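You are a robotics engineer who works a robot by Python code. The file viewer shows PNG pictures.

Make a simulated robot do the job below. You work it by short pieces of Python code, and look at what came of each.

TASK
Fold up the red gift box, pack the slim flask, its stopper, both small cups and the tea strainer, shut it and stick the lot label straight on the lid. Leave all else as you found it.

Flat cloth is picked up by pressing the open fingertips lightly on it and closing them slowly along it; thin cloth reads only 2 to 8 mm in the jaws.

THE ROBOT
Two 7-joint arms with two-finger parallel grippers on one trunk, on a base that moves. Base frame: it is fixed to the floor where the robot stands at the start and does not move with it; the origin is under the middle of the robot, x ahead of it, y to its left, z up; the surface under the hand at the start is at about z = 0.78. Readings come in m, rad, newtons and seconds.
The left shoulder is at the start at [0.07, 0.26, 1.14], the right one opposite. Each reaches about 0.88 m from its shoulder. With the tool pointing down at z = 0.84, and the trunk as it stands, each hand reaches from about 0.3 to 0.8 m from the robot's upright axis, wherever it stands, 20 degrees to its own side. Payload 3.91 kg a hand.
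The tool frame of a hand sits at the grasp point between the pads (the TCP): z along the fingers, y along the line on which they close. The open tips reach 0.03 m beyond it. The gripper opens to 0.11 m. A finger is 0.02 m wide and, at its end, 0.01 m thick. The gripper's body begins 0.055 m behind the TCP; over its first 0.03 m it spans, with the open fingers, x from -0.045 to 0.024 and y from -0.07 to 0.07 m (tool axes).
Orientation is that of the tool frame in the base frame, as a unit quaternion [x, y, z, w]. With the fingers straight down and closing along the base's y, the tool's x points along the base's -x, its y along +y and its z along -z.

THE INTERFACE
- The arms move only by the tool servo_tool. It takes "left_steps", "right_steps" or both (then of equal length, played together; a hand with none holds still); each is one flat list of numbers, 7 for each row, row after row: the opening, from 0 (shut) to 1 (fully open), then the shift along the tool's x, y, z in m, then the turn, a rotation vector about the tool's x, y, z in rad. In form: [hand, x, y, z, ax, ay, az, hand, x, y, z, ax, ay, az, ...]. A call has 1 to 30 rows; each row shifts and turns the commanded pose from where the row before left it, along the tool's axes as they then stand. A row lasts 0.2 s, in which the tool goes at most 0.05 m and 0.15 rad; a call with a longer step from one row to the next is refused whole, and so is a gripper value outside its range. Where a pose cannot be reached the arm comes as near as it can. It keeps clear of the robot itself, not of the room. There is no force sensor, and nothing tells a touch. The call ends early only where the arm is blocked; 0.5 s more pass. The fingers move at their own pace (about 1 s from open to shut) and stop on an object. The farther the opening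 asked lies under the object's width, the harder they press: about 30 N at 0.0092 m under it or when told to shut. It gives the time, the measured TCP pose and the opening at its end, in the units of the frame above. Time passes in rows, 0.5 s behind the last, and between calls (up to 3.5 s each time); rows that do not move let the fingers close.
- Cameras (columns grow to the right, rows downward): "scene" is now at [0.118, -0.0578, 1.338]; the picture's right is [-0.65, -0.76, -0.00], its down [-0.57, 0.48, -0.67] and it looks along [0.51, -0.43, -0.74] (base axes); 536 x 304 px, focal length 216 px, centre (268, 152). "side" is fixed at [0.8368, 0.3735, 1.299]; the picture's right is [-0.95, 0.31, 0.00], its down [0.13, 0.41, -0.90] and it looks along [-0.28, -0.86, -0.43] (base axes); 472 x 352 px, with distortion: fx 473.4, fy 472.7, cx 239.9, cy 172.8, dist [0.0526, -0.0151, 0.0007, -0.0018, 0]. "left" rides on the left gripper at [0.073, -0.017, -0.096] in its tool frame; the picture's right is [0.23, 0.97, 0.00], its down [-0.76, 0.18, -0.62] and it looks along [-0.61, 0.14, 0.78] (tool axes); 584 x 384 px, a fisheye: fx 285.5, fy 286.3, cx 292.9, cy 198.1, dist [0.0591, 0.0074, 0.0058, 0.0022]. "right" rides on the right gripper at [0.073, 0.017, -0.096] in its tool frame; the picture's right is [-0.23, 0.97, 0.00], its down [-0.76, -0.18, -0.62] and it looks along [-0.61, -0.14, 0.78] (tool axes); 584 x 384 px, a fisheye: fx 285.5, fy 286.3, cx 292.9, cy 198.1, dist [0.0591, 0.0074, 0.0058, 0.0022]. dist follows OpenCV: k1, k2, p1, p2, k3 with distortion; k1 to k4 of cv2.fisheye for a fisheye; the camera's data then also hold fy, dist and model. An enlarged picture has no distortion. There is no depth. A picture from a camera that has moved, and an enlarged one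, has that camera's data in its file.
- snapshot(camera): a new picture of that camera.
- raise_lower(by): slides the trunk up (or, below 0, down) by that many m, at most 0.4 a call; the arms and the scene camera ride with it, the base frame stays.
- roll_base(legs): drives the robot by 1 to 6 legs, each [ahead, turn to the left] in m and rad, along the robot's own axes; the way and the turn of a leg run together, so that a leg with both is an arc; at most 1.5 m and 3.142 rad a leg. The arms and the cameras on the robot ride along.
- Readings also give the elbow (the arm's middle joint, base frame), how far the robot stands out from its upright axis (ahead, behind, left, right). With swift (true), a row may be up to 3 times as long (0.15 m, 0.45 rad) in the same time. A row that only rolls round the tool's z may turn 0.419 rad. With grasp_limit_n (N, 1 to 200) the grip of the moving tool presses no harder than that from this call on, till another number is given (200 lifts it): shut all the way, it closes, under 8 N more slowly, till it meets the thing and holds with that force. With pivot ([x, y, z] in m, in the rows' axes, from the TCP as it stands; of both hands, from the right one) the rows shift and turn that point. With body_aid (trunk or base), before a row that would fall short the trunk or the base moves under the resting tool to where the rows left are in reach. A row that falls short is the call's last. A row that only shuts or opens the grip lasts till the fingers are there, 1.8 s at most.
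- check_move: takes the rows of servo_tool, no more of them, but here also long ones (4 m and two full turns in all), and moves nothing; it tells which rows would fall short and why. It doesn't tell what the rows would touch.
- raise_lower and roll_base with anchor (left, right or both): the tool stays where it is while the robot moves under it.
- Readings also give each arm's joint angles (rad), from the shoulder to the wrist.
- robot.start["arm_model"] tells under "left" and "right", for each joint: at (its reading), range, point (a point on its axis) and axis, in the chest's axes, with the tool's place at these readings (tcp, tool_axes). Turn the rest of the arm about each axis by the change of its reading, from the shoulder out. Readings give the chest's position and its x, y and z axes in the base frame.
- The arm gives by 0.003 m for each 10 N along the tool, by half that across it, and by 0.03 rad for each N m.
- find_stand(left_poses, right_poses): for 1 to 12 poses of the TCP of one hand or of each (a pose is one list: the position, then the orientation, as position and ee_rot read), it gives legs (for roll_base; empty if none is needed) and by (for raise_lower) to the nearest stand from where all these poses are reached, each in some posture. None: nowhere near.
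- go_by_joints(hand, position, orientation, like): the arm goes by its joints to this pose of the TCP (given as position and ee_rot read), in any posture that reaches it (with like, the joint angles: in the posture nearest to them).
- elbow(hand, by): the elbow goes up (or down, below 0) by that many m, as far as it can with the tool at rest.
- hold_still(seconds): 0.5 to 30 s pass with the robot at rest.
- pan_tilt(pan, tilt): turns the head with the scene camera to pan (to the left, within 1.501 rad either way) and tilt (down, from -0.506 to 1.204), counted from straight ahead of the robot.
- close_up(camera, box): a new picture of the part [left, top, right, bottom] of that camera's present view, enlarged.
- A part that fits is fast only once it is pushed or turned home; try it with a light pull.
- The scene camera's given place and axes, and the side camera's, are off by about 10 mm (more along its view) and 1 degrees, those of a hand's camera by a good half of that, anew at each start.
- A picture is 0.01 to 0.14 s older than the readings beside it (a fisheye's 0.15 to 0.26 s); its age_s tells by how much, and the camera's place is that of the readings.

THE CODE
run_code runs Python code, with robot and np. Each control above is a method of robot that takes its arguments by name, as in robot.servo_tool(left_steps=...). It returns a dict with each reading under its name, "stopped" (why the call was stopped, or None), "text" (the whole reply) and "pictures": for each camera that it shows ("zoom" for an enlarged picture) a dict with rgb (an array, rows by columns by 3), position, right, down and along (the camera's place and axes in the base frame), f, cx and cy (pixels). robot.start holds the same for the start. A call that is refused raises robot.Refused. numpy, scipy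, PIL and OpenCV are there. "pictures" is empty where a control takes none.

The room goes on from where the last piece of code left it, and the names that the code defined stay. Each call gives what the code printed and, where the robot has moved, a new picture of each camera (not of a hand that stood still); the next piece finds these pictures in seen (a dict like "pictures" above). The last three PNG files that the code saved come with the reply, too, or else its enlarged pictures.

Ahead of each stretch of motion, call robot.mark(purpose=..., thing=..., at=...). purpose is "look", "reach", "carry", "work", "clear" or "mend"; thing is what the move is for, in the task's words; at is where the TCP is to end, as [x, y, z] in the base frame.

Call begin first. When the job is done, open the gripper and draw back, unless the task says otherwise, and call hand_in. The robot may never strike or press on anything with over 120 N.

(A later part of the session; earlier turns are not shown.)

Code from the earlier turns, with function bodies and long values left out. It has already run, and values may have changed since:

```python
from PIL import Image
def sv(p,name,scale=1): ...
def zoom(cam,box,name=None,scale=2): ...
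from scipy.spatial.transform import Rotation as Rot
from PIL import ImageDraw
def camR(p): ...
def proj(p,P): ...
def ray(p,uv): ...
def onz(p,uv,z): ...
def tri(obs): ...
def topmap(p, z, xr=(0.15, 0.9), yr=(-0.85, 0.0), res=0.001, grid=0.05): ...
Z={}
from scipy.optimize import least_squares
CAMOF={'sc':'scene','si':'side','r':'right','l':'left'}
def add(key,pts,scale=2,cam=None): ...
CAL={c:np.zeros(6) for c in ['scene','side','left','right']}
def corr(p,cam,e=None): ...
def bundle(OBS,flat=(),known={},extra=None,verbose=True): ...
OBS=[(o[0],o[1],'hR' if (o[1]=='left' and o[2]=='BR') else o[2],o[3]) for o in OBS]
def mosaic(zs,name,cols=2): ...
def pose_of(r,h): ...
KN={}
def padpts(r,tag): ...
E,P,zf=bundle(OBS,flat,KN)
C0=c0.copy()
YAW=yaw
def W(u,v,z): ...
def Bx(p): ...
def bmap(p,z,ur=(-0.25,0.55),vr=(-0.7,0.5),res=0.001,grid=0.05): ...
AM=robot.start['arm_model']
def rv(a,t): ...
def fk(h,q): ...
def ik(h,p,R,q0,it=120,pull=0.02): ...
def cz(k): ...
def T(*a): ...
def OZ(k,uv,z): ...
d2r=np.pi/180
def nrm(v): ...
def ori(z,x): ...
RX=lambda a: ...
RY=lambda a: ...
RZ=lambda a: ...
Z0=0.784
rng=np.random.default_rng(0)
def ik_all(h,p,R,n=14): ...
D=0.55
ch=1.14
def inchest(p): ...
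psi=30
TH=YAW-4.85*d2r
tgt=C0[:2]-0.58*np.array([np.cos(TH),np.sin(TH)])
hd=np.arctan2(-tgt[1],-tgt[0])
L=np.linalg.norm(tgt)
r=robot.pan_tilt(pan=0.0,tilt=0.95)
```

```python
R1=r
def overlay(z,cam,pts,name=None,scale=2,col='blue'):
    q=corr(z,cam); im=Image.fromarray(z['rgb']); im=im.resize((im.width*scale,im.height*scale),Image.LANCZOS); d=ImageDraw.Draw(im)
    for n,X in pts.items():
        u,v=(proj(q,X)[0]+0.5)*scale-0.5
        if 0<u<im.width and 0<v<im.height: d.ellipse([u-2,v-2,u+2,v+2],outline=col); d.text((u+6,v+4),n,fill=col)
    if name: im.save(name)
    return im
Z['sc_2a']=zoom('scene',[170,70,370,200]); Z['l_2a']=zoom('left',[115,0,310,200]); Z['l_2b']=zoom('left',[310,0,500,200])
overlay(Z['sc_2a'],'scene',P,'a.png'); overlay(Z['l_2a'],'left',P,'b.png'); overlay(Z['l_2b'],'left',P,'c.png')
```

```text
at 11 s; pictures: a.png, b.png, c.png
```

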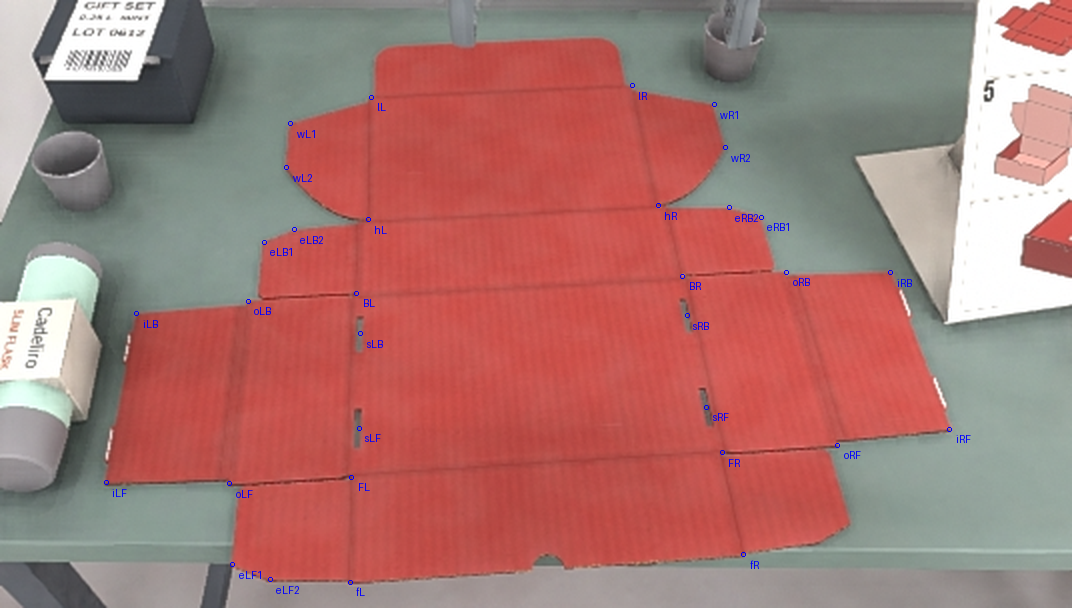

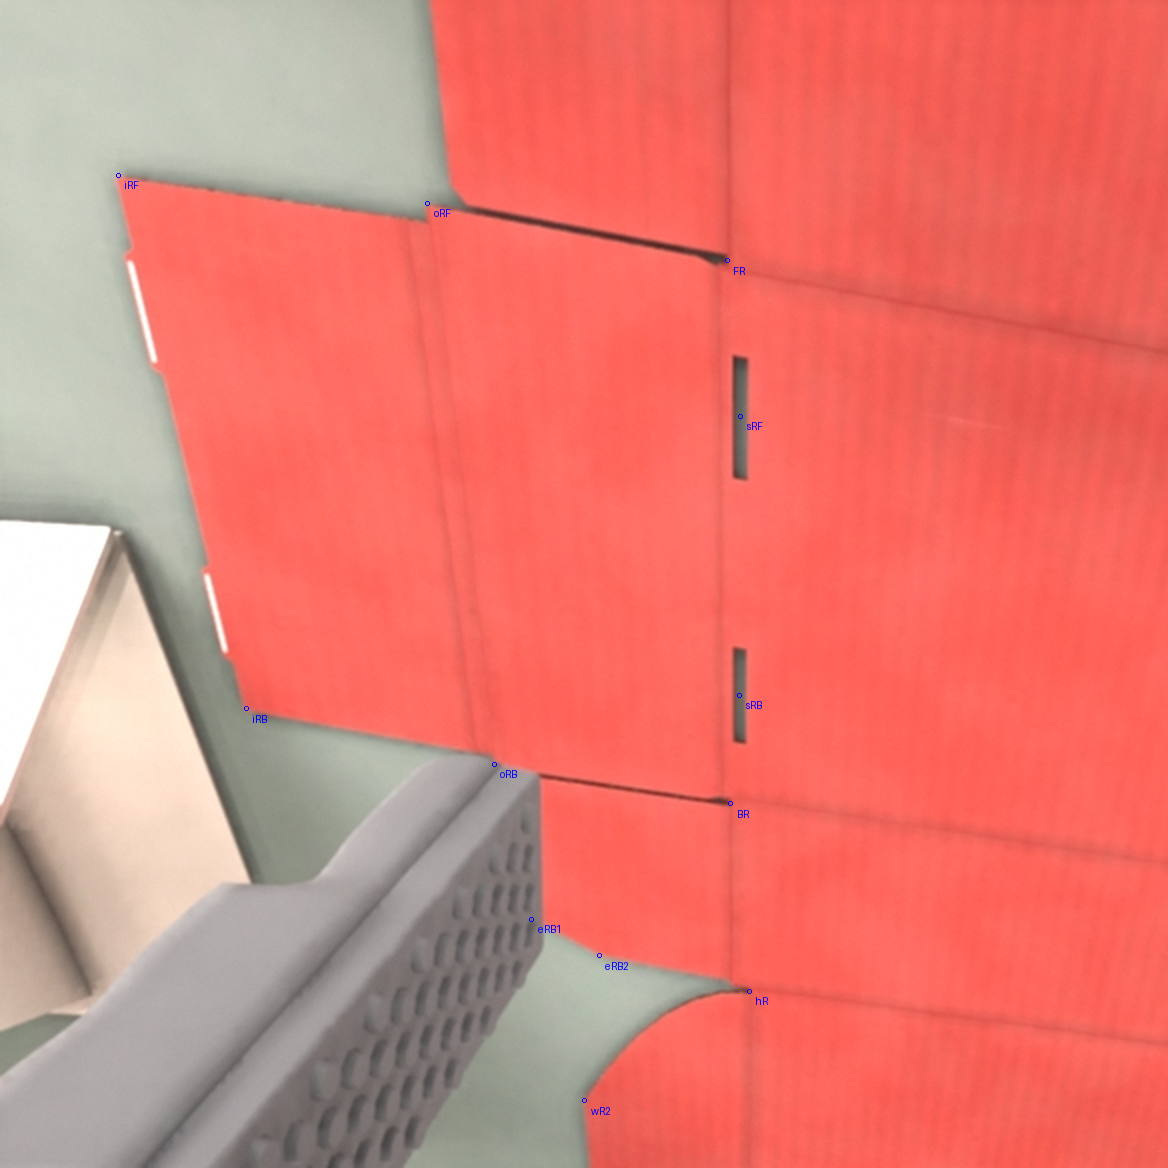

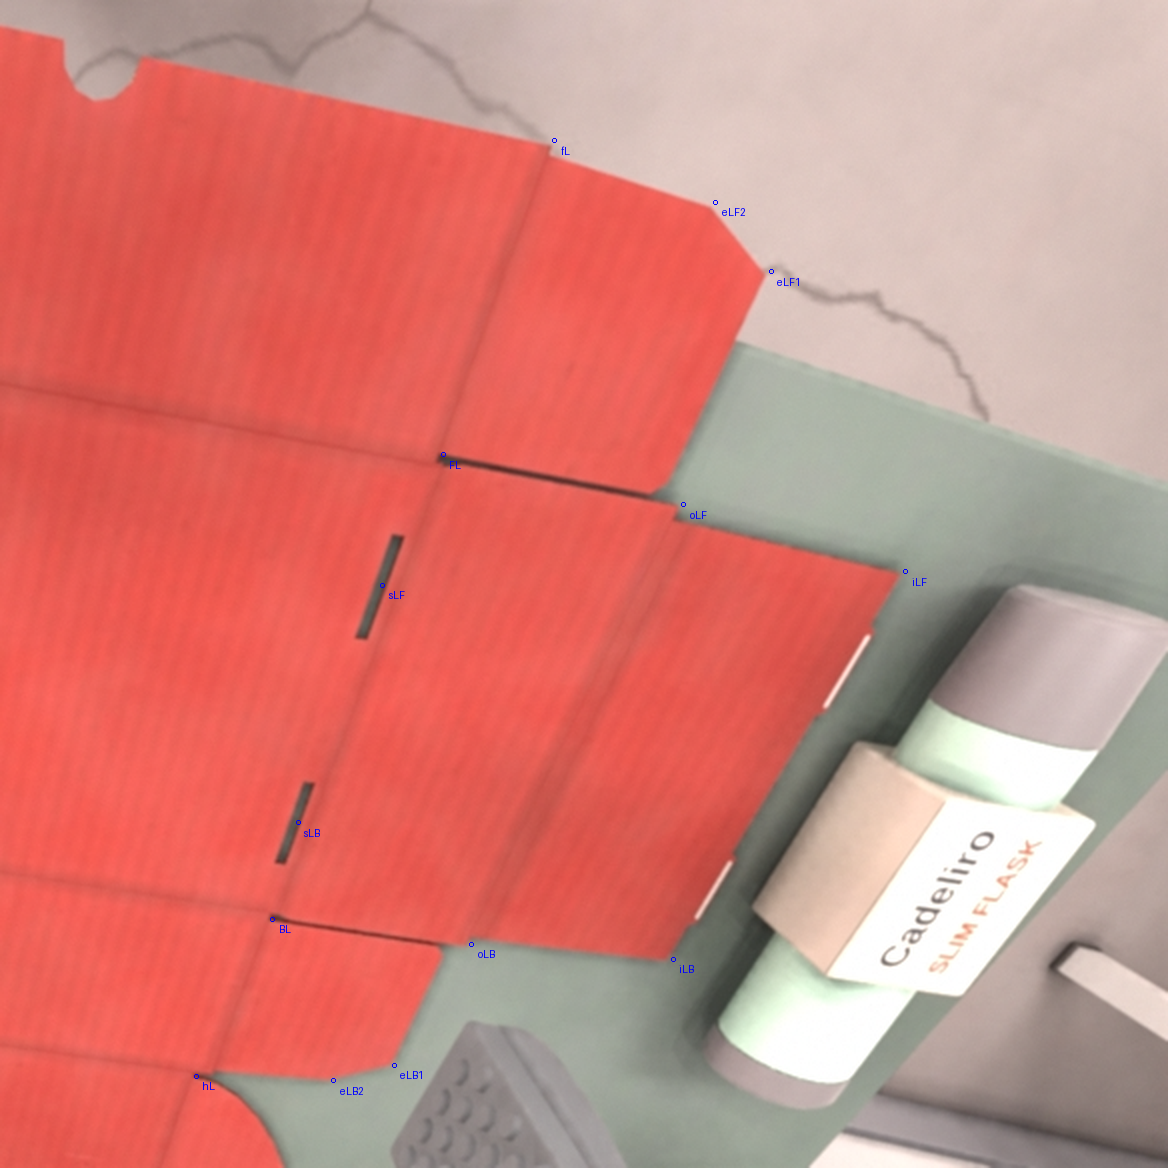

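```python
add('l_2a',dict(iRF=(117,176),oRF=(426,205),FR=(728,259),sRF=(740,417.5),sRB=(739.5,695),iRB=(246,711),BR=(731,804),hR=(749,991),wR2=(586,1099),eRB2=(600,955)))
add('l_2b',dict(fL=(551,146),eLF2=(712,207),eLF1=(766,273),FL=(437,459),oLF=(679,506),iLF=(900,573),sLF=(380,587),sLB=(295,823),BL=(269,918),iLB=(669,962),eLB1=(394,1064),eLB2=(333,1078),hL=(195,1075)))
add('sc_2a',dict(iLB=(136,314),iLF=(106,483),iRB=(890,273),iRF=(948,430),sLB=(359,334),sLF=(357,428),sRB=(686,315),sRF=(705,407),wL1=(290,124),wR1=(713,104),lL=(372,97),lR=(632,86),fR=(743,554),fL=(351,582)))
OBS=[o for o in OBS if o[2]!='0l--' or o[1]!='left']
E,P,zf=bundle(OBS,list(P.keys()),KN); CAL.update(E)
c0=np.mean([P[n] for n in ['sLB','sLF','sRB','sRF']],0)
vv=(P['iLB']+P['iLF']-P['iRB']-P['iRF']); yaw=np.arctan2(-vv[0],vv[1]); print(c0,np.degrees(yaw))
Rb=Rot.from_euler('z',yaw).as_matrix()
for n in sorted(P): print(n,((P[n]-c0)@Rb*1000).round(1),end='; ')
C0=c0.copy(); C0[2]=0; YAW=yaw; RB=Rb; Z0=zf
print()
print('edge',OZ('l_2b',(737/2,341/2),Z0-0.0027),OZ('l_2b',(1160/2,478/2),Z0-0.0027),OZ('r_b',(615/2,239/2),Z0-0.0027),OZ('si_b',(745/2,586/2),Z0-0.0027),OZ('si_c',(735/2,0),Z0-0.0027))
# thickness from the side camera
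zz=zoom('side',[180,245,258,285],'a.png'); Z['si_t']=zz
```

```text
rms 0.8825046800223812 zf 0.7832582726598292 +- 0.00020752730148705046 pt sd [0.0005 0.0004 0.0003]
scene [-0.0046  0.0024  0.0101 -0.0073  0.0076 -0.0053]
side [ 0.0023 -0.0062 -0.0016  0.0029 -0.0063 -0.0066]
left [-0.0023 -0.0004  0.0107 -0.0001 -0.     -0.0103]
right [ 0.0033  0.0046 -0.0013 -0.0092  0.0085  0.0147]
[ 0.4266 -0.4307  0.7834] -17.966554422371413
BL [ 84.2 130.3  -0.2]; BR [  84.  -130.    -0.1]; FL [-83.2 130.4   0. ]; FR [ -82.8 -130.3    0. ]; eLB1 [144.3 207.2  -0.1]; eLB2 [156.4 183.5  -0. ]; eLF1 [-144.   207.1   -0.2]; eLF2 [-156.3  182.     0. ]; eRB1 [ 145.2 -207.3   -0.2]; eRB2 [ 156.8 -182.    -0. ]; fL [-161.7  130.1   -0.2]; fR [-162.  -130.     0.1]; hL [164.5 122.6  -0.3]; hR [ 164.2 -122.4   -0.2]; iLB [ 75.8 300.4  -0.1]; iLF [-75.2 299.6  -0.2]; iRB [  75.9 -298.9    0. ]; iRF [ -75.4 -298.9    0.1]; lL [322.  122.3  -0.3]; lR [ 322.  -121.8   -0.2]; oLB [ 81.9 215.5  -0.1]; oLF [-82.2 214.8  -0.4]; oRB [  82.7 -214.7   -0.2]; oRF [ -82.4 -214.3   -0. ]; sLB [ 43.1 126.7  -0.1]; sLF [-43.1 126.4   0.1]; sRB [  43.1 -126.6   -0. ]; sRF [ -43.1 -126.5    0. ]; wL1 [289.6 194.   -0.2]; wL2 [232.1 194.   -0. ]; wR1 [ 289.8 -193.5   -0.2]; wR2 [ 231.4 -192.7   -0.1]; 
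edge [-0.127   0.2092  0.7806] [-0.1144  0.366   0.7806] [-0.1269  0.2097  0.7806] [-0.1284  0.207   0.7806] [-0.1823 -0.4441  0.7806]
at 11 s; pictures: a.png
```

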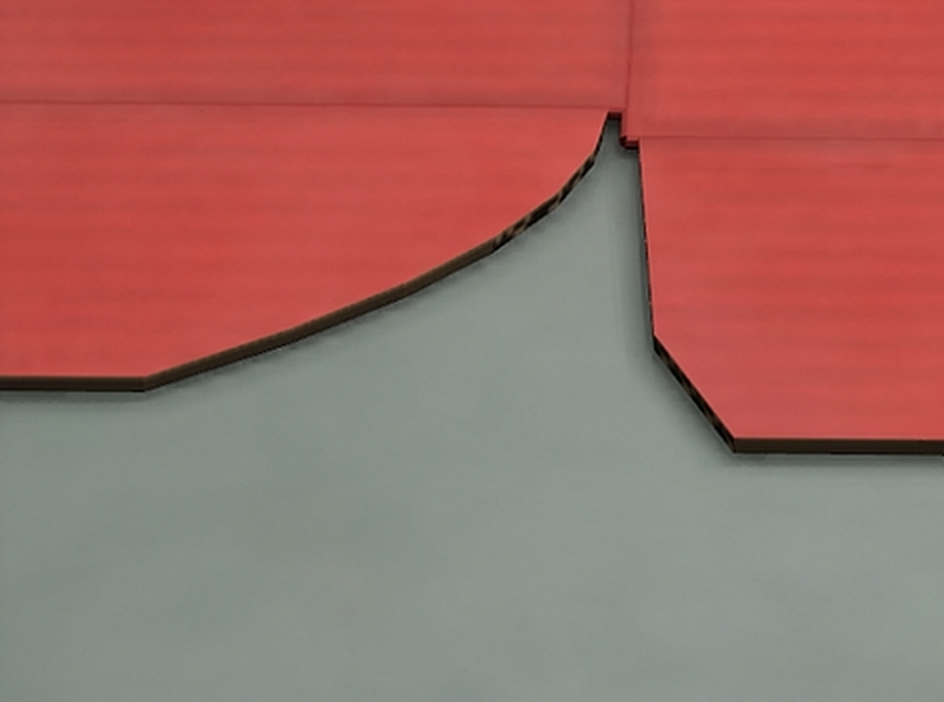

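```python
from scipy.interpolate import PchipInterpolator
from scipy.spatial.transform import Slerp
ZT=0.7803; ZM=ZT+0.0015; Z0=ZT+0.003
BOX=dict(c=C0.copy(),yaw=YAW)          # where the box's floor is now
def RBx(): return rv([0,0,1],BOX['yaw'])
def Wp(p): return BOX['c']+RBx()@np.asarray(p,float)
def Bp(p): return (np.asarray(p)-BOX['c'])@RBx()
def WR(R): return RBx()@R
UF=0.0835; VS=0.1325
def rect(u0,u1,v0,v1): return [(u0,v0),(u1,v0),(u1,v1),(u0,v1)]
PAN={'base':(None,None,None,rect(-UF,UF,-VS,VS)),
 'front':('base',(-UF,0),(0,1),rect(-0.162,-UF,-0.130,0.130)),
 'back':('base',(UF,0),(0,-1),rect(UF,0.1645,-0.130,0.130)),
 'lid':('back',(0.1645,0),(0,-1),rect(0.1645,0.322,-0.1225,0.1225)),
 'tuck':('lid',(0.322,0),(0,-1),[(0.322,-0.119),(0.382,-0.119),(0.393,-0.114),(0.398,-0.103),(0.398,0.103),(0.393,0.114),(0.382,0.119),(0.322,0.119)])}
for s,S in ((1,'L'),(-1,'R')):
    PAN['eF'+S]=('front',(0,s*0.130),(s,0),[(-0.0855,s*0.130),(-0.0855,s*0.203),(-0.0895,s*0.207),(-0.144,s*0.207),(-0.1563,s*0.182),(-0.159,s*0.130)])
    PAN['eB'+S]=('back',(0,s*0.130),(s,0),[(0.0855,s*0.130),(0.0855,s*0.203),(0.0895,s*0.207),(0.1447,s*0.207),(0.1566,s*0.182),(0.160,s*0.130)])
    PAN['out'+S]=('base',(0,s*VS),(s,0),rect(-0.0823,0.0823,s*VS,s*0.2147))
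    PAN['top'+S]=('out'+S,(0,s*0.2147),(s,0),rect(-0.0755,0.0755,s*0.2147,s*0.2207))
    PAN['in'+S]=('top'+S,(0,s*0.2207),(s,0),rect(-0.0755,0.0755,s*0.2207,s*0.2995))
    PAN['w'+S]=('lid',(0,s*0.1225),(s,0),[(0.168,s*0.1225),(0.171,s*0.136),(0.178,s*0.150),(0.188,s*0.163),(0.208,s*0.180),(0.232,s*0.1937),(0.2897,s*0.1937),(0.316,s*0.1225)])
ANG={k:0.0 for k in PAN}
def panT(n,A):
    par,pt,ax,_=PAN[n]
    if par is None:
        R=rv([0,1,0],A.get('base',0)*d2r); h=np.array([UF,0,ZM]); return R,h-R@h
    R,t=panT(par,A); h=np.array([pt[0],pt[1],ZM]); Ri=rv([ax[0],ax[1],0],A.get(n,0)*d2r)
    return R@Ri,R@(h-Ri@h)+t
def ppt(n,uv,A=None,off=0.0):
    R,t=panT(n,ANG if A is None else A); return R@np.array([uv[0],uv[1],ZM+off])+t
def wire(z,cam,A=None,name=None,scale=2,col='cyan',only=None):
    A=ANG if A is None else A
    q=corr(z,cam); im=Image.fromarray(z['rgb']); im=im.resize((int(im.width*scale),int(im.height*scale)),Image.LANCZOS); d=ImageDraw.Draw(im)
    for n in PAN:
        if only and n not in only: continue
        poly=PAN[n][3]
        for a,b in zip(poly,poly[1:]+poly[:1]):
            X=np.array([Wp(ppt(n,np.array(a)*(1-s)+np.array(b)*s,A)) for s in np.linspace(0,1,6)])
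            if ((X-q['position'])@q['along']).min()<0.01: continue
            d.line([tuple(x) for x in (proj(q,X)+0.5)*scale-0.5],fill=col)
    if name: im.save(name)
    return im
# ---- motion
LAST=R1; CMD={}
def sync(r=None,hands=('left','right')):
    r=r or LAST
    for h in hands:
        p,R=pose_of(r,h); CMD[h]=[p,R,CMD[h][2] if h in CMD else 1.0]
sync()
def rows_of(h,path):
    p,R,g=CMD[h]; out=[]
    for p2,R2,g2 in path:
        out+= [float(np.clip(g2,0,1))]+list(map(float,R.T@(p2-p)))+list(map(float,Rot.from_matrix(R.T@R2).as_rotvec())); p,R=p2,R2
    return out
def path(h,wps,v=0.035,w=0.12,n=None,start=None,ease=0.5):
    K=[start or CMD[h]]+list(wps); K=[(np.asarray(k[0],float),k[1],k[2]) for k in K]
    s=[0]
    for a,b in zip(K,K[1:]): s.append(s[-1]+max(np.linalg.norm(b[0]-a[0])/v,Rot.from_matrix(a[1].T@b[1]).magnitude()/w,abs(b[2]-a[2])/0.25,1e-3))
    s=np.array(s); N=n or int(np.ceil(s[-1]*1.12))+1
    pi=PchipInterpolator(s,[k[0] for k in K]); sl=Slerp(s,Rot.from_matrix([k[1] for k in K]))
    while True:
        sp=np.ones(N); 
        if N>2: sp[0]=max(ease,0.6); sp[-1]=ease
        t=np.minimum(np.cumsum(sp)/sp.sum()*s[-1],s[-1])
        out=[(pi(x),sl(x).as_matrix(),float(np.interp(x,s,[k[2] for k in K]))) for x in t]
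        A=[K[0]]+out
        if all(np.linalg.norm(b[0]-a[0])<0.049 and Rot.from_matrix(a[1].T@b[1]).magnitude()<0.148 for a,b in zip(A,A[1:])): return out
        N+=1
def pad(pa,n,front=None): return ([front]*(n-len(pa))+list(pa)) if front is not None else list(pa)+[pa[-1]]*(n-len(pa))
def report(r,hands=('left','right')):
    for h in hands:
        p,R=pose_of(r,h); e=Rot.from_matrix(R@CMD[h][1].T).as_rotvec()
        print(h,'tip',Bp(p+0.03*R[:,2]).round(4),'err mm',((p-CMD[h][0])@RBx()*1000).round(1),'deg',(e@RBx()/d2r).round(1),'w',r[h+'_width'],'q',np.round(r[h+'_joint angles'],2),'elb',Bp(r[h+'_elbow']).round(2))
def go(left=None,right=None,**kw):
    global LAST
    ps={h:p for h,p in (('left',left),('right',right)) if p}; n=max(map(len,ps.values())); ps={h:pad(p,n) for h,p in ps.items()}
    k=int(np.ceil(n/30)); m=int(np.ceil(n/k))
    for i in range(0,n,m):
        r=robot.servo_tool(**{h+'_steps':rows_of(h,p[i:i+m]) for h,p in ps.items()},**kw); LAST=r
        for h,p in ps.items(): CMD[h]=list(p[i:i+m][-1])
        if r['stopped']:
            print('STOPPED',r['stopped']); print(r['text']); report(r,ps); sync(r,ps); raise RuntimeError('stopped')
    report(r,ps); return r
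def check(left=None,right=None):
    ps={h:p for h,p in (('left',left),('right',right)) if p}; n=max(map(len,ps.values())); ps={h:pad(p,n) for h,p in ps.items()}
    idx=np.unique(np.linspace(0,n-1,min(n,30)).round().astype(int))
    r=robot.check_move(**{h+'_steps':rows_of(h,[p[i] for i in idx]) for h,p in ps.items()}); print(r['text']); return r
def TP(tip,R,g):   # fingertip point and orientation in the box frame -> TCP pose
    return (Wp(np.asarray(tip,float)-0.03*R[:,2]),WR(R),g)
def chest_pose(p,R):
    Rc=np.array(LAST['chest axes']).T; return Rc.T@(p-np.array(LAST['chest position'])),Rc.T@R
def simq(h,pa,q0=None,every=3):
    q=np.array(q0 if q0 is not None else LAST[h+'_joint angles'])
    for i,(p,R,g) in enumerate(pa):
        q,e,er,pts=ik(h,*chest_pose(p,R),q,it=25,pull=0.005)
        if i%every==0 or i==len(pa)-1: print(i,q.round(2),round(e,3),round(er,3),pts[3].round(2))
    return q
psi=25
RF0=ori([np.cos(psi*d2r),-np.sin(psi*d2r),0],[0,1,0]); tipF=np.array([-0.1435,0.085,ZM+0.001])
pre=TP(tipF-0.05*RF0[:,2],RF0,0.25)
pl=path('left',[TP([-0.17,0.12,0.98],RY(50)@RF0,0.7),TP(tipF-0.07*RF0[:,2]+[0,0,0.04],RY(12)@RF0,0.3),pre,TP(tipF,RF0,0.25)])
print(len(pl)); check(left=pl); simq('left',pl)
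```

```text
28
left hand would fall short: row 5, 6, 7, 8, 9, 10, 11, 12, 13, 14, 15, 16, 17, 18, 19, 20, 21, 22, 23, 24, 25, 26, 27, 28 (row 5: joint 3, 7 at its end (1 is at the shoulder); short by 0.014 m and 0.087 rad; another posture of the arm reaches the last pose; with body_aid the robot looks for a place from which the rows are in reach)
0 [ 2.41 -0.19 -2.29  1.5  -0.72  0.85 -3.  ] 0.0 0.0 [0.33 0.17 0.26]
3 [ 2.66 -0.25 -2.57  1.84 -0.23  0.61 -3.  ] 0.001 0.002 [0.26 0.15 0.31]
6 [ 2.83 -0.37 -2.57  2.15 -0.15  0.23 -3.  ] 0.031 0.129 [0.2  0.11 0.32]
9 [ 2.94 -0.4  -2.57  2.4  -0.09 -0.2  -3.  ] 0.05 0.346 [0.16 0.1  0.33]
12 [ 2.14 -0.12 -2.    2.51 -1.47 -0.48 -3.  ] 0.033 0.273 [0.39 0.19 0.19]
15 [ 2.26 -0.4  -2.57  2.51 -0.94 -1.1  -3.  ] 0.072 0.413 [0.35 0.1  0.2 ]
18 [ 2.   -0.4  -2.57  2.51 -1.18 -1.19 -3.  ] 0.064 0.419 [0.39 0.1  0.12]
21 [ 1.74 -0.4  -2.57  2.35 -1.47 -1.17 -3.  ] 0.095 0.544 [0.41 0.1  0.03]
24 [ 1.33 -0.4  -2.57  1.73 -1.47 -1.54 -3.  ] 0.19 0.92 [ 0.4   0.1  -0.11]
27 [ 0.5  -0.33 -2.57  0.39 -1.47 -2.01 -3.  ] 0.108 0.825 [ 0.21  0.12 -0.32]
at 11 s; pictures: scene, side
```

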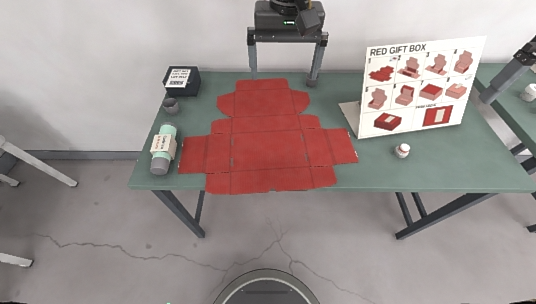

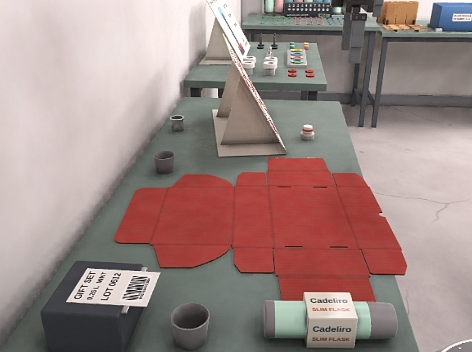

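```python
def on_panel(n,tip,R,A,g):
    Rp,t=panT(n,A); return TP(Rp@np.asarray(tip)+t,Rp@R,g)
def seqF(R0,tip,keys,g=0.0,step=6):
    out=[]
    for a,b in zip(keys,keys[1:]):
        a=np.array(a,float);b=np.array(b,float); n=int(np.ceil(max(abs(b[0]-a[0]),abs(b.sum()-a.sum()))/step))
        for s in np.linspace(0,1,n+1)[1:]:
            x=a+(b-a)*s; out.append(on_panel('front',tip,R0,{'base':x[0],'front':x[1]},g))
    return out
keys=[(0,0),(55,10),(0,90),(0,118)]
for psi in (10,25):
  for sgn in (1,-1):
    R0=ori([np.cos(psi*d2r),-np.sin(psi*d2r),0],[0,sgn,0]); st=TP(tipF-0.06*R0[:,2],R0,0)
    rg=np.array(AM['left']['range'])
    for q,el in ik_all('left',*chest_pose(st[0],st[1]),n=8):
        qs=[q]; worst=0
        for p,R,g in [TP(tipF,R0,0)]+seqF(R0,tipF,keys):
            q,e,er,pts=ik('left',*chest_pose(p,R),q,it=22,pull=0.01); qs.append(q); worst=max(worst,e)
        qs=np.array(qs); print(psi,sgn,qs[0].round(2),el.round(2),'worst',round(worst,3),'maxstep',np.abs(np.diff(qs,axis=0)).max().round(2),'\n     min',qs.min(0).round(2),'max',qs.max(0).round(2),'end',qs[-1].round(2))
```

```text
10 1 [-0.54 -0.02 -0.58  1.82  0.41  0.31 -1.77] [-0.1   0.24 -0.34] worst 0.192 maxstep 1.72 
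     min [-0.54 -0.4  -0.66  0.38  0.41 -1.35 -3.  ] max [ 1.5  -0.02  2.43  2.34  1.47  0.65 -1.74] end [ 1.5  -0.4   2.43  0.59  1.47  0.65 -3.  ]
10 -1 [-0.28  0.2  -1.09  1.77  1.01  0.19  1.58] [-0.02  0.31 -0.37] worst 0.168 maxstep 1.64 
     min [-0.28 -0.4  -1.09  0.9  -0.12 -2.01  0.09] max [0.77 0.2  0.16 2.34 1.47 0.19 2.03] end [ 0.77 -0.32  0.16  0.9  -0.12 -2.01  1.99]
25 1 [-0.3   0.4  -0.96  1.87  0.67  0.17 -1.48] [-0.02  0.38 -0.35] worst 0.075 maxstep 0.39 
     min [-0.3  -0.4  -0.96  1.04 -0.33 -2.01 -1.61] max [ 0.72  0.4   0.52  2.38  0.67  0.17 -1.09] end [ 0.72 -0.4   0.52  1.04 -0.33 -2.01 -1.09]
25 1 [-0.54  0.11 -0.4   1.9   0.04  0.22 -1.67] [-0.1   0.29 -0.34] worst 0.075 maxstep 0.47 
     min [-0.54 -0.4  -0.68  1.04 -0.33 -2.01 -1.67] max [ 0.72  0.12  0.52  2.38  0.68  0.22 -1.09] end [ 0.72 -0.4   0.52  1.04 -0.33 -2.01 -1.09]
25 -1 [-0.09  0.48 -1.32  1.85  1.    0.1   1.76] [ 0.04  0.41 -0.35] worst 0.076 maxstep 0.53 
     min [-0.09 -0.4  -1.32  0.98 -0.28 -2.01  1.39] max [0.74 0.48 0.43 2.39 1.   0.1  1.96] end [ 0.74 -0.33  0.25  0.98  0.25 -2.01  1.63]
25 -1 [-0.56 -0.4   0.3   1.86 -0.83  0.14  1.19] [-0.09  0.12 -0.31] worst 0.076 maxstep 0.9 
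     min [-0.56 -0.4  -0.75  0.98 -0.83 -2.01  1.19] max [0.74 0.18 0.43 2.39 0.76 0.14 1.98] end [ 0.74 -0.33  0.25  0.98  0.25 -2.01  1.63]
at 11 s; pictures: none, as the robot has not moved
```

```python
for psi in (35,45):
  for sgn in (1,-1):
    R0=ori([np.cos(psi*d2r),-np.sin(psi*d2r),0],[0,sgn,0]); st=TP(tipF-0.06*R0[:,2],R0,0)
    sols=ik_all('left',*chest_pose(st[0],st[1]),n=12); sols.sort(key=lambda s:-s[1][1])
    for q,el in sols[:2]:
        qs=[q]; worst=0
        for p,R,g in [TP(tipF,R0,0)]+seqF(R0,tipF,keys):
            q,e,er,pts=ik('left',*chest_pose(p,R),q,it=22,pull=0.01); qs.append(q); worst=max(worst,e)
        qs=np.array(qs); print(psi,sgn,qs[0].round(2),el.round(2),'worst',round(worst,3),'maxstep',np.abs(np.diff(qs,axis=0)).max().round(2),'\n     min',qs.min(0).round(2),'max',qs.max(0).round(2),'end',qs[-1].round(2))
        if worst<0.003: print(qs[::3].round(2))
```

```text
35 1 [ 0.08  0.63 -1.5   1.86  0.97  0.09 -1.23] [ 0.1   0.46 -0.32] worst 0.0 maxstep 0.72 
     min [ 0.08  0.41 -1.77  1.25 -0.99 -1.03 -1.23] max [ 1.62  0.76 -1.38  2.36  0.97  0.61  1.29] end [ 1.36  0.41 -1.74  1.25 -0.99  0.61  1.16]
[[ 0.08  0.63 -1.5   1.86  0.97  0.09 -1.23]
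 [ 0.21  0.61 -1.42  2.06  0.82 -0.33 -1.18]
 [ 0.44  0.68 -1.38  2.32  0.58 -0.89 -0.84]
 [ 1.36  0.71 -1.76  2.34 -0.49 -0.91  0.84]
 [ 1.62  0.67 -1.73  2.11 -0.76 -0.34  1.24]
 [ 1.56  0.67 -1.72  2.11 -0.79 -0.29  1.29]
 [ 1.47  0.66 -1.71  2.05 -0.78 -0.21  1.28]
 [ 1.37  0.63 -1.71  1.91 -0.77 -0.1   1.23]
 [ 1.35  0.56 -1.69  1.65 -0.85  0.21  1.22]
 [ 1.36  0.41 -1.74  1.25 -0.99  0.61  1.16]]
35 1 [ 2.97  2.57  2.07  1.89  0.63  0.16 -1.33] [ 0.03  0.44 -0.33] worst 0.458 maxstep 1.07 
     min [ 2.97  2.57  2.07  1.89 -1.47 -0.87 -1.33] max [2.97 2.57 2.57 2.51 0.63 0.16 1.12] end [ 2.97  2.57  2.57  2.25 -1.47 -0.12  0.92]
35 -1 [-0.08  0.6  -1.24  1.87  0.77  0.14  1.86] [ 0.05  0.45 -0.33] worst 0.073 maxstep 2.75 
     min [-0.08 -0.4  -2.57  1.11 -0.03 -2.01  1.36] max [1.54 0.72 0.48 2.51 1.25 0.14 3.  ] end [ 0.69 -0.4   0.47  1.11  0.13 -2.01  1.66]
35 -1 [-0.53 -0.06  0.05  1.88 -0.62  0.16  1.42] [-0.09  0.24 -0.34] worst 0.073 maxstep 2.75 
     min [-0.53 -0.4  -2.57  1.11 -0.9  -2.01  1.36] max [1.54 0.48 0.48 2.51 1.25 0.16 3.  ] end [ 0.69 -0.4   0.47  1.11  0.13 -2.01  1.66]
45 1 [ 0.23  0.74 -1.62  1.84  0.89  0.15 -1.08] [ 0.14  0.49 -0.29] worst 0.0 maxstep 0.36 
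     min [ 0.23  0.5  -1.62  1.3  -0.92 -0.72 -1.08] max [ 1.41  0.85 -1.51  2.3   0.89  0.6   1.15] end [ 1.25  0.5  -1.61  1.3  -0.92  0.6   1.14]
[[ 0.23  0.74 -1.62  1.84  0.89  0.15 -1.08]
 [ 0.37  0.72 -1.55  2.03  0.7  -0.23 -0.96]
 [ 0.62  0.81 -1.51  2.26  0.37 -0.64 -0.5 ]
 [ 1.13  0.84 -1.57  2.28 -0.31 -0.66  0.5 ]
 [ 1.41  0.78 -1.54  2.08 -0.66 -0.25  1.01]
 [ 1.36  0.77 -1.55  2.08 -0.68 -0.21  1.07]
 [ 1.28  0.76 -1.56  2.02 -0.68 -0.14  1.09]
 [ 1.21  0.72 -1.57  1.89 -0.68 -0.03  1.06]
 [ 1.21  0.64 -1.57  1.65 -0.78  0.24  1.12]
 [ 1.25  0.5  -1.61  1.3  -0.92  0.6   1.14]]
45 1 [-0.32  0.52 -0.62  1.88  0.06  0.25 -1.35] [-0.01  0.43 -0.33] worst 0.0 maxstep 0.37 
     min [-0.32  0.42 -1.3   1.23 -1.2  -0.73 -1.36] max [ 1.12  0.69 -0.6   2.3   0.06  0.46  1.01] end [ 1.12  0.47 -1.3   1.23 -1.2   0.46  0.98]
[[-0.32  0.52 -0.62  1.88  0.06  0.25 -1.35]
 [-0.17  0.47 -0.61  2.04 -0.04 -0.18 -1.15]
 [ 0.07  0.58 -0.62  2.26 -0.32 -0.64 -0.54]
 [ 0.63  0.69 -0.79  2.28 -0.88 -0.67  0.47]
 [ 1.    0.66 -0.88  2.05 -1.14 -0.32  0.92]
 [ 0.99  0.68 -0.96  2.06 -1.1  -0.26  1.  ]
 [ 0.95  0.69 -1.03  2.   -1.06 -0.2   1.  ]
 [ 0.92  0.67 -1.09  1.86 -1.02 -0.11  0.96]
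 [ 0.99  0.59 -1.16  1.6  -1.09  0.13  0.99]
 [ 1.12  0.47 -1.3   1.23 -1.2   0.46  0.98]]
45 -1 [-0.39  0.4  -0.4   1.88 -0.18  0.25  1.72] [-0.04  0.4  -0.34] worst 0.115 maxstep 1.63 
     min [-0.39 -0.11 -2.34  0.03 -1.47 -0.79  1.7 ] max [ 1.23  0.52  0.15  2.29 -0.18  1.62  3.  ] end [ 1.21 -0.11 -2.34  0.03 -1.47  1.62  3.  ]
45 -1 [-0.44  0.03  0.12  1.85 -0.81  0.17  1.51] [-0.06  0.28 -0.36] worst 0.115 maxstep 1.63 
     min [-0.44 -0.11 -2.34  0.03 -1.47 -0.79  1.48] max [ 1.23  0.26  0.15  2.29 -0.76  1.62  3.  ] end [ 1.21 -0.11 -2.34  0.03 -1.47  1.62  3.  ]
at 11 s; pictures: none, as the robot has not moved
```

```python
def world_fk(h,q):
    p,R,pts,ax=fk(h,q); Rc=np.array(LAST['chest axes']).T; c=np.array(LAST['chest position'])
    return c+Rc@p,Rc@R,c+pts@Rc.T
def jsim(h,q1,n=9,q0=None):
    q0=np.array(LAST[h+'_joint angles'] if q0 is None else q0)
    for s in np.linspace(0,1,n):
        p,R,pts=world_fk(h,q0+(q1-q0)*s); print(round(s,2),'tip',Bp(p+0.03*R[:,2]).round(3),'z',(R[:,2]@RBx()).round(2),'wrist',Bp(pts[5]).round(2),'elb',Bp(pts[3]).round(2))
psi=40
RF0=ori([np.cos(psi*d2r),-np.sin(psi*d2r),0],[0,1,0]); tipF=np.array([-0.146,0.09,ZM+0.0008])
pre=TP(tipF-0.075*RF0[:,2]+[0,0,0.05],RY(8)@RF0,1.0)
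qpre,e,er,pts=ik('left',*chest_pose(pre[0],pre[1]),[0.1,0.7,-1.3,1.9,0.7,0.1,-1.15]); print(qpre,e,er)
jsim('left',qpre)
```

```text
[-0.0334  0.7907 -1.2782  2.1615  0.6987 -0.0817 -1.2272] 1.2412670766236366e-16 2.835001323651212e-16
0.0 tip [-0.061 -0.023  1.116] z [-0.  0. -1.] wrist [-0.06 -0.02  1.34] elb [-0.23  0.18  1.46]
0.12 tip [-0.119 -0.068  1.02 ] z [-0.29 -0.24 -0.93] wrist [-0.06 -0.02  1.22] elb [-0.16  0.22  1.38]
0.25 tip [-0.187 -0.11   0.973] z [-0.51 -0.49 -0.7 ] wrist [-0.07 -0.    1.13] elb [-0.12  0.26  1.28]
0.38 tip [-0.234 -0.137  0.966] z [-0.58 -0.72 -0.38] wrist [-0.11  0.02  1.05] elb [-0.11  0.31  1.17]
0.5 tip [-0.246 -0.14   0.974] z [-0.45 -0.89 -0.06] wrist [-0.15  0.06  0.99] elb [-0.14  0.36  1.07]
0.62 tip [-0.227 -0.114  0.97 ] z [-0.16 -0.97  0.17] wrist [-0.19  0.1   0.93] elb [-0.21  0.41  0.98]
0.75 tip [-0.2   -0.055  0.94 ] z [ 0.2  -0.95  0.22] wrist [-0.24  0.15  0.89] elb [-0.29  0.46  0.93]
0.88 tip [-0.187  0.032  0.889] z [ 0.54 -0.84  0.11] wrist [-0.31  0.22  0.86] elb [-0.38  0.5   0.91]
1.0 tip [-0.203  0.138  0.833] z [ 0.76 -0.64 -0.11] wrist [-0.37  0.28  0.86] elb [-0.47  0.55  0.93]
at 11 s; pictures: none, as the robot has not moved
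```

```python
def jgo(h,pose,like=None):
    global LAST
    kw={} if like is None else dict(like=[float(x) for x in like])
    r=robot.go_by_joints(hand=h,position=[float(x) for x in pose[0]],orientation=[float(x) for x in Rot.from_matrix(pose[1]).as_quat()],**kw); LAST=r
    CMD[h]=[np.array(pose[0]),pose[1],CMD[h][2]]
    if r['stopped']: print('STOPPED',r['stopped'],r['text'])
    report(r,(h,)); return r
def mark(purpose,thing,pose): robot.mark(purpose=purpose,thing=thing,at=[round(float(x),4) for x in pose[0]])
mark('reach','red gift box (front wall)',TP(tipF,RF0,0))
jgo('left',pre,qpre)
pl=path('left',[TP(tipF-0.05*RF0[:,2]+[0,0,0.003],RF0,0.35),TP(tipF-0.035*RF0[:,2],RF0,0.25)],v=0.025)
fullp=pl+[TP(tipF,RF0,0.25)]+seqF(RF0,tipF,keys,step=8)
check(left=fullp)
go(left=pl)
```

```text
left tip [-0.2042  0.1393  0.8322] err mm [-0.6  1.2 -0.3] deg [ 0.1  0.1 -0.3] w 0.1101 q [-0.06  0.79 -1.24  2.16  0.67 -0.08 -1.23] elb [-0.47  0.55  0.93]
every row is in reach
left tip [-0.1737  0.1131  0.7833] err mm [-0.8  0.6  0.7] deg [-0.2  0.2 -0. ] w 0.0275 q [-0.01  0.63 -1.23  1.84  0.66  0.15 -1.21] elb [-0.46  0.5   0.9 ]
at 18 s; pictures: scene, left, side
```

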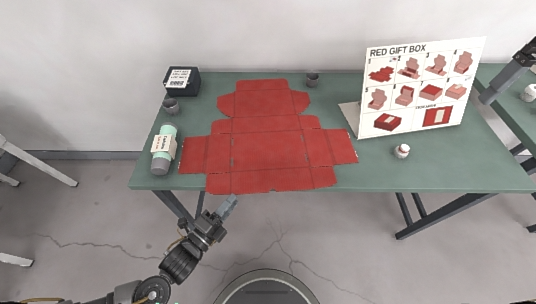

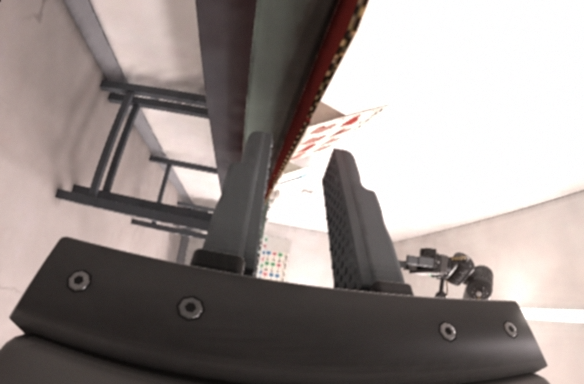

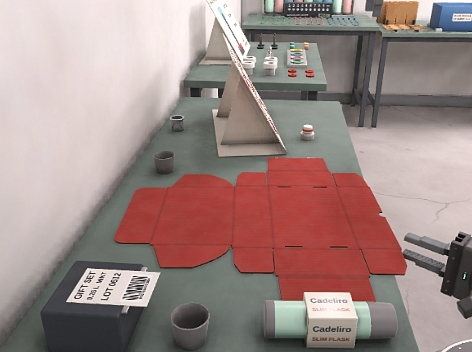

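```python
z=zoom('left',[220,20,380,220]); Z['l_3']=z; im=wire(z,'left',only=['front','eFL','eFR'],scale=1.5)
d=ImageDraw.Draw(im); q=corr(z,'left')
for zz,col in ((ZT,'yellow'),):
    X=np.array([W(-0.1445+0.0848*v,v,zz) for v in np.linspace(-0.5,0.2,30)]); d.line([tuple(x) for x in (proj(q,X)+0.5)*1.5-0.5],fill=col)
im.save('a.png')
```

```text
at 18 s; pictures: a.png
```

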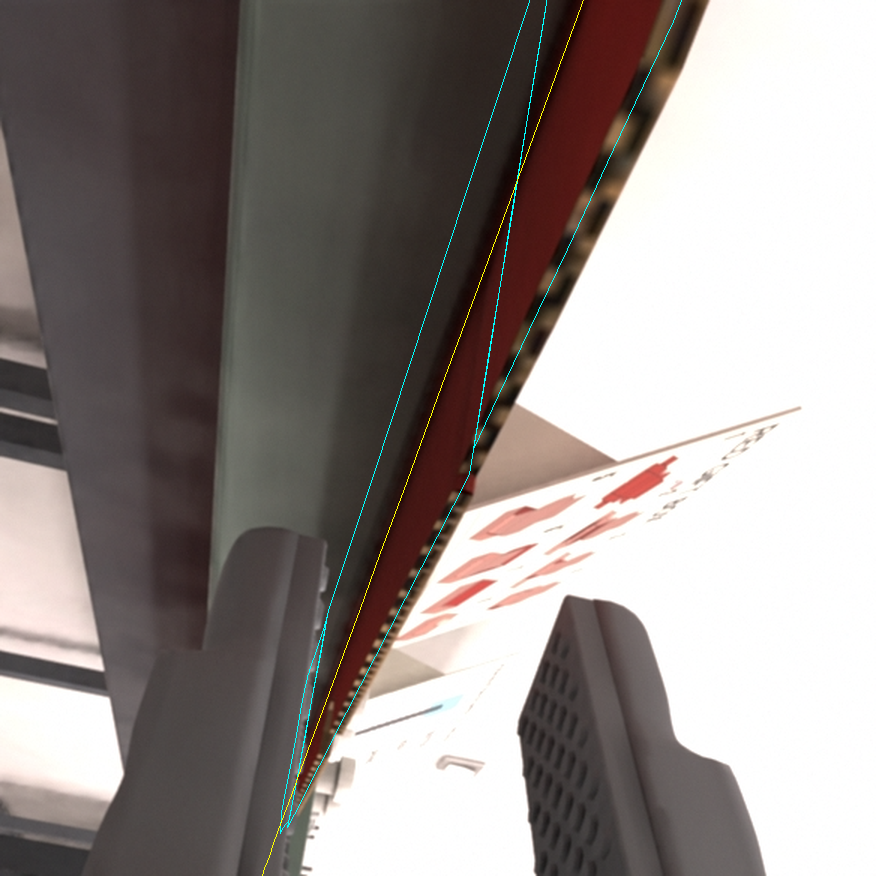

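```python
tipF=np.array([-0.1455,0.09,ZM])
go(left=path('left',[TP(tipF,RF0,0.2)],v=0.015)+[TP(tipF,RF0,0.0)])
print(LAST['left_width'])
mark('work','red gift box (back crease)',on_panel('front',tipF,RF0,{'base':28,'front':4},0))
go(left=[TP(tipF,RF0,0.0)]+seqF(RF0,tipF,[(0,0),(28,4)],step=4))
ANG.update(base=28,front=4)
wire(zoom('side',[100,120,460,330]),'side',name='a.png')
```

```text
left tip [-0.1451  0.09    0.7818] err mm [ 0.4 -0.  -0.1] deg [-0.2 -0.1 -0. ] w 0.0028 q [ 0.05  0.57 -1.21  1.78  0.63  0.12 -1.2 ] elb [-0.45  0.48  0.89]
0.0028
left tip [-0.1174  0.0902  0.891 ] err mm [-0.9  0.2 -2.1] deg [-0.  -0.3  0.1] w 0.0028 q [ 0.42  0.76 -1.2   2.32  0.18 -0.81 -0.52] elb [-0.34  0.53  0.95]
at 22 s; pictures: scene, left, side, a.png
```

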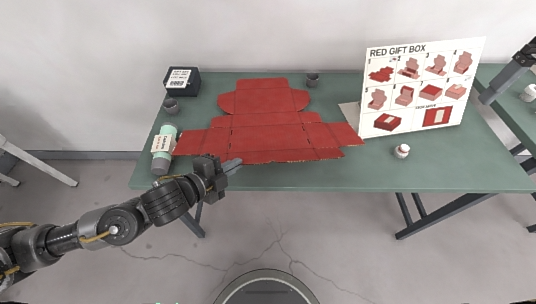

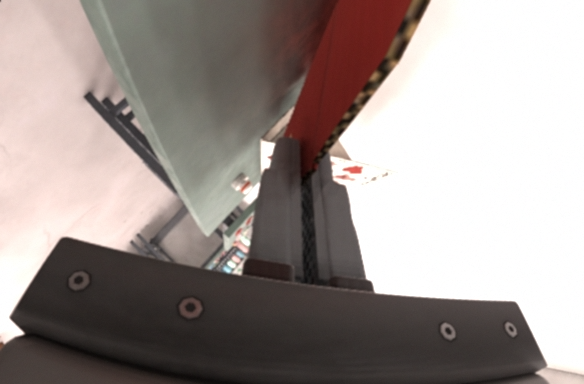

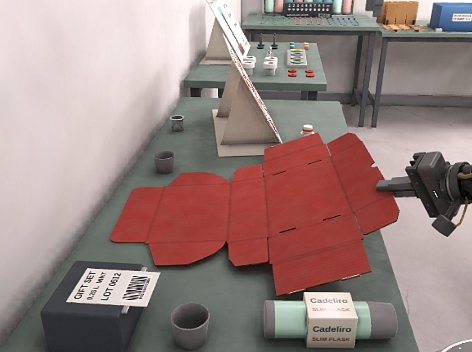

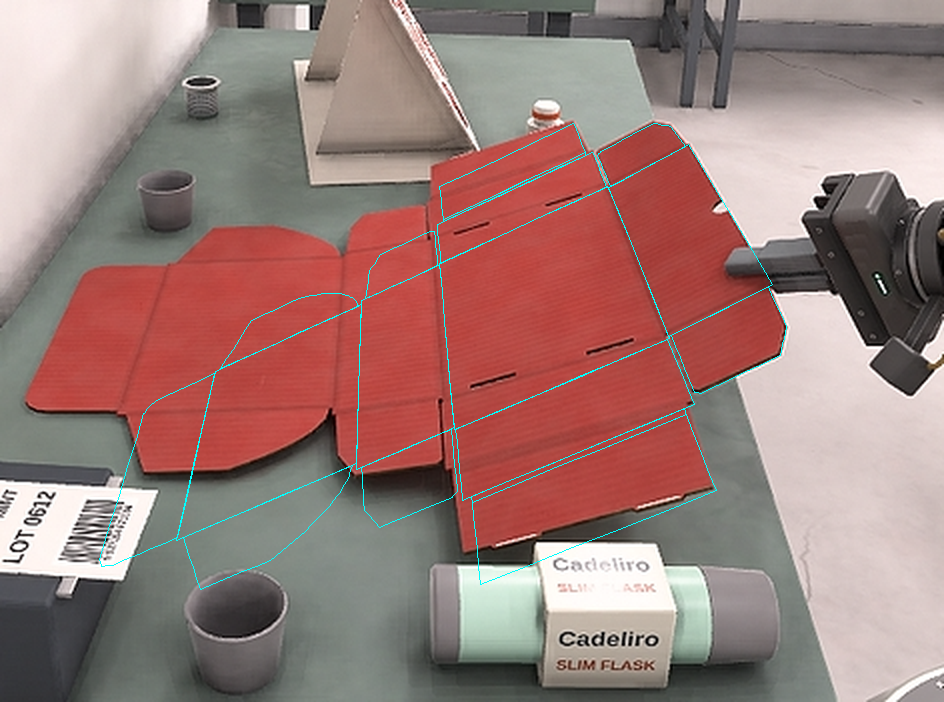

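```python
def panT(n,A):
    par,pt,ax,_=PAN[n]
    if par is None:
        R=RZ(A.get('dyaw',0))@RX(A.get('roll',0))@rv([0,1,0],A.get('base',0)*d2r); h=np.array([UF,0,ZM])
        return R,h-rv([0,1,0],0)@R@h+np.array([A.get('du',0),A.get('dv',0),A.get('dz',0)])/1000 if False else (h+RZ(A.get('dyaw',0))@np.array([UF,0,0])-np.array([UF,0,0]))-R@h+np.array([A.get('du',0),A.get('dv',0),A.get('dz',0)])/1000
    R,t=panT(par,A); h=np.array([pt[0],pt[1],ZM]); Ri=rv([ax[0],ax[1],0],A.get(n,0)*d2r)
    return R@Ri,R@(h-Ri@h)+t
PT={'fL':('front',(-0.162,0.130)),'fR':('front',(-0.162,-0.130)),'notch':('front',(-0.162,0))}
for s,S in ((1,'L'),(-1,'R')):
    PT.update({'s%sF'%S:('base',(-0.0431,s*0.1265)),'s%sB'%S:('base',(0.0431,s*0.1265)),'F'+S:('base',(-UF,s*0.130)),'B'+S:('base',(UF,s*0.130)),
      'h'+S:('lid',(0.1645,s*0.1225)),'l'+S:('lid',(0.322,s*0.1225)),'w%s1'%S:('w'+S,(0.2897,s*0.1937)),'w%s2'%S:('w'+S,(0.232,s*0.1937)),
      'e%sF1'%S:('eF'+S,(-0.144,s*0.207)),'e%sF2'%S:('eF'+S,(-0.1563,s*0.182)),'e%sB1'%S:('eB'+S,(0.1447,s*0.207)),'e%sB2'%S:('eB'+S,(0.1566,s*0.182)),
      'e%sF0'%S:('eF'+S,(-0.0895,s*0.207)),'e%sB0'%S:('eB'+S,(0.0895,s*0.207)),'b'+S:('back',(0.1645,s*0.130)),
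      'o%sF'%S:('out'+S,(-0.0823,s*0.2147)),'o%sB'%S:('out'+S,(0.0823,s*0.2147)),'i%sF'%S:('in'+S,(-0.0755,s*0.2995)),'i%sB'%S:('in'+S,(0.0755,s*0.2995)),
      'j%sF'%S:('in'+S,(-0.0755,s*0.2207)),'j%sB'%S:('in'+S,(0.0755,s*0.2207)),'t'+S:('tuck',(0.393,s*0.114))})
def fit(picks,free,A0=None,prior=200,off=0.001,commit=True):
    A=dict(ANG if A0 is None else A0); x0=np.array([A.get(k,0.) for k in free],float)
    def f(x):
        B=dict(A); B.update(zip(free,x)); r=[]
        for z,cam,scale,pts in picks:
            X=[Wp(ppt(*PT[n],B,off)) for n in pts]
            r.append(((proj(corr(z,cam),X)+0.5)*scale-0.5-np.array(list(pts.values()))).ravel()/scale)
        return np.concatenate(r+[(x-x0)/prior])
    s=least_squares(f,x0,loss='soft_l1',f_scale=1.5); sd=np.sqrt(np.diag(np.linalg.pinv(s.jac.T@s.jac)))
    print('rms',np.sqrt(np.mean(s.fun**2)).round(2),', '.join('%s %.1f±%.1f'%t for t in zip(free,s.x,sd)))
    A.update(zip(free,s.x))
    if commit: ANG.update(A)
    return A
zs=zoom('side',[100,120,460,330])
ANG.update(back=10,dz=20,base=20,front=10)
fit([(zs,'side',2,dict(sLF=(610,346),sLB=(493,380),sRF=(564,199),sRB=(471,229),BL=(440,400),hL=(329,408),hR=(340,255),lL=(119,411),lR=(168,264),wL1=(146,471),wL2=(244,470),iLB=(464,550),iLF=(714,490),iRB=(431,166),iRF=(574,122),eLB1=(355,473),fL=(772,285),fR=(690,144),eLF1=(780,355),tL=(27,405),tR=(85,272)))],['du','dz','base','front','back','lid','tuck','outL','outR','wL','eBL'])
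wire(zs,'side',name='a.png')
```

```text
rms 1.36 du 10.6±0.5, dz 24.9±1.1, base 19.0±0.6, front 11.7±1.8, back 8.8±1.6, lid 7.9±1.8, tuck 0.4±3.1, outL -0.1±0.6, outR -0.5±0.6, wL -0.6±1.4, eBL 0.9±1.4
at 22 s; pictures: a.png
```

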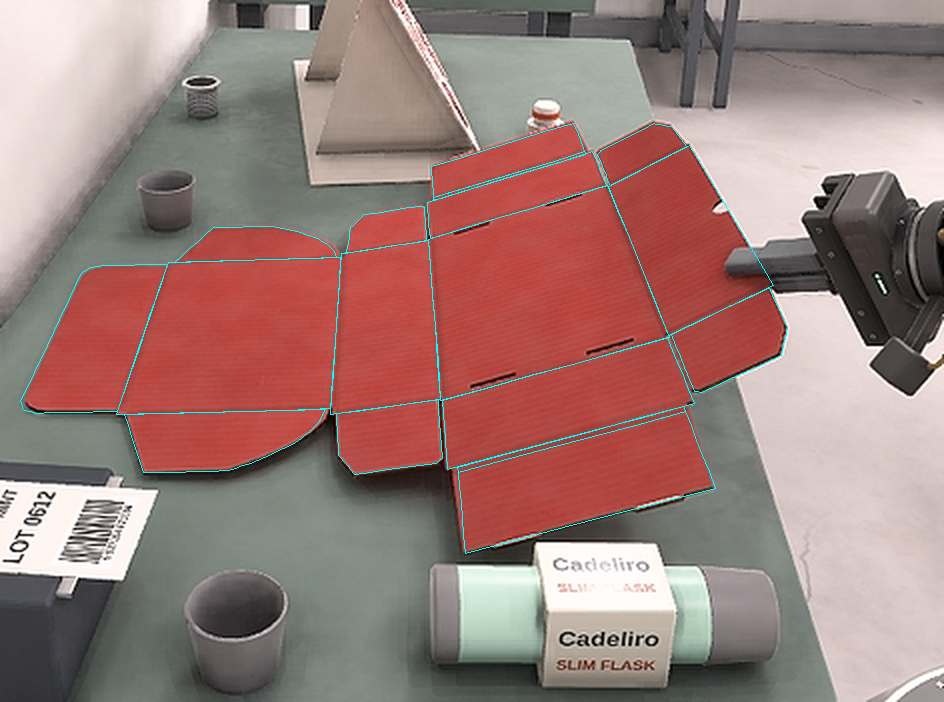

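```python
from matplotlib.path import Path as MPath
```

```text
Traceback (most recent call last):
  File "code28", line 2, in <module>
    from matplotlib.path import Path as MPath
ModuleNotFoundError: No module named 'matplotlib'
at 22 s; pictures: none, as the robot has not moved
```

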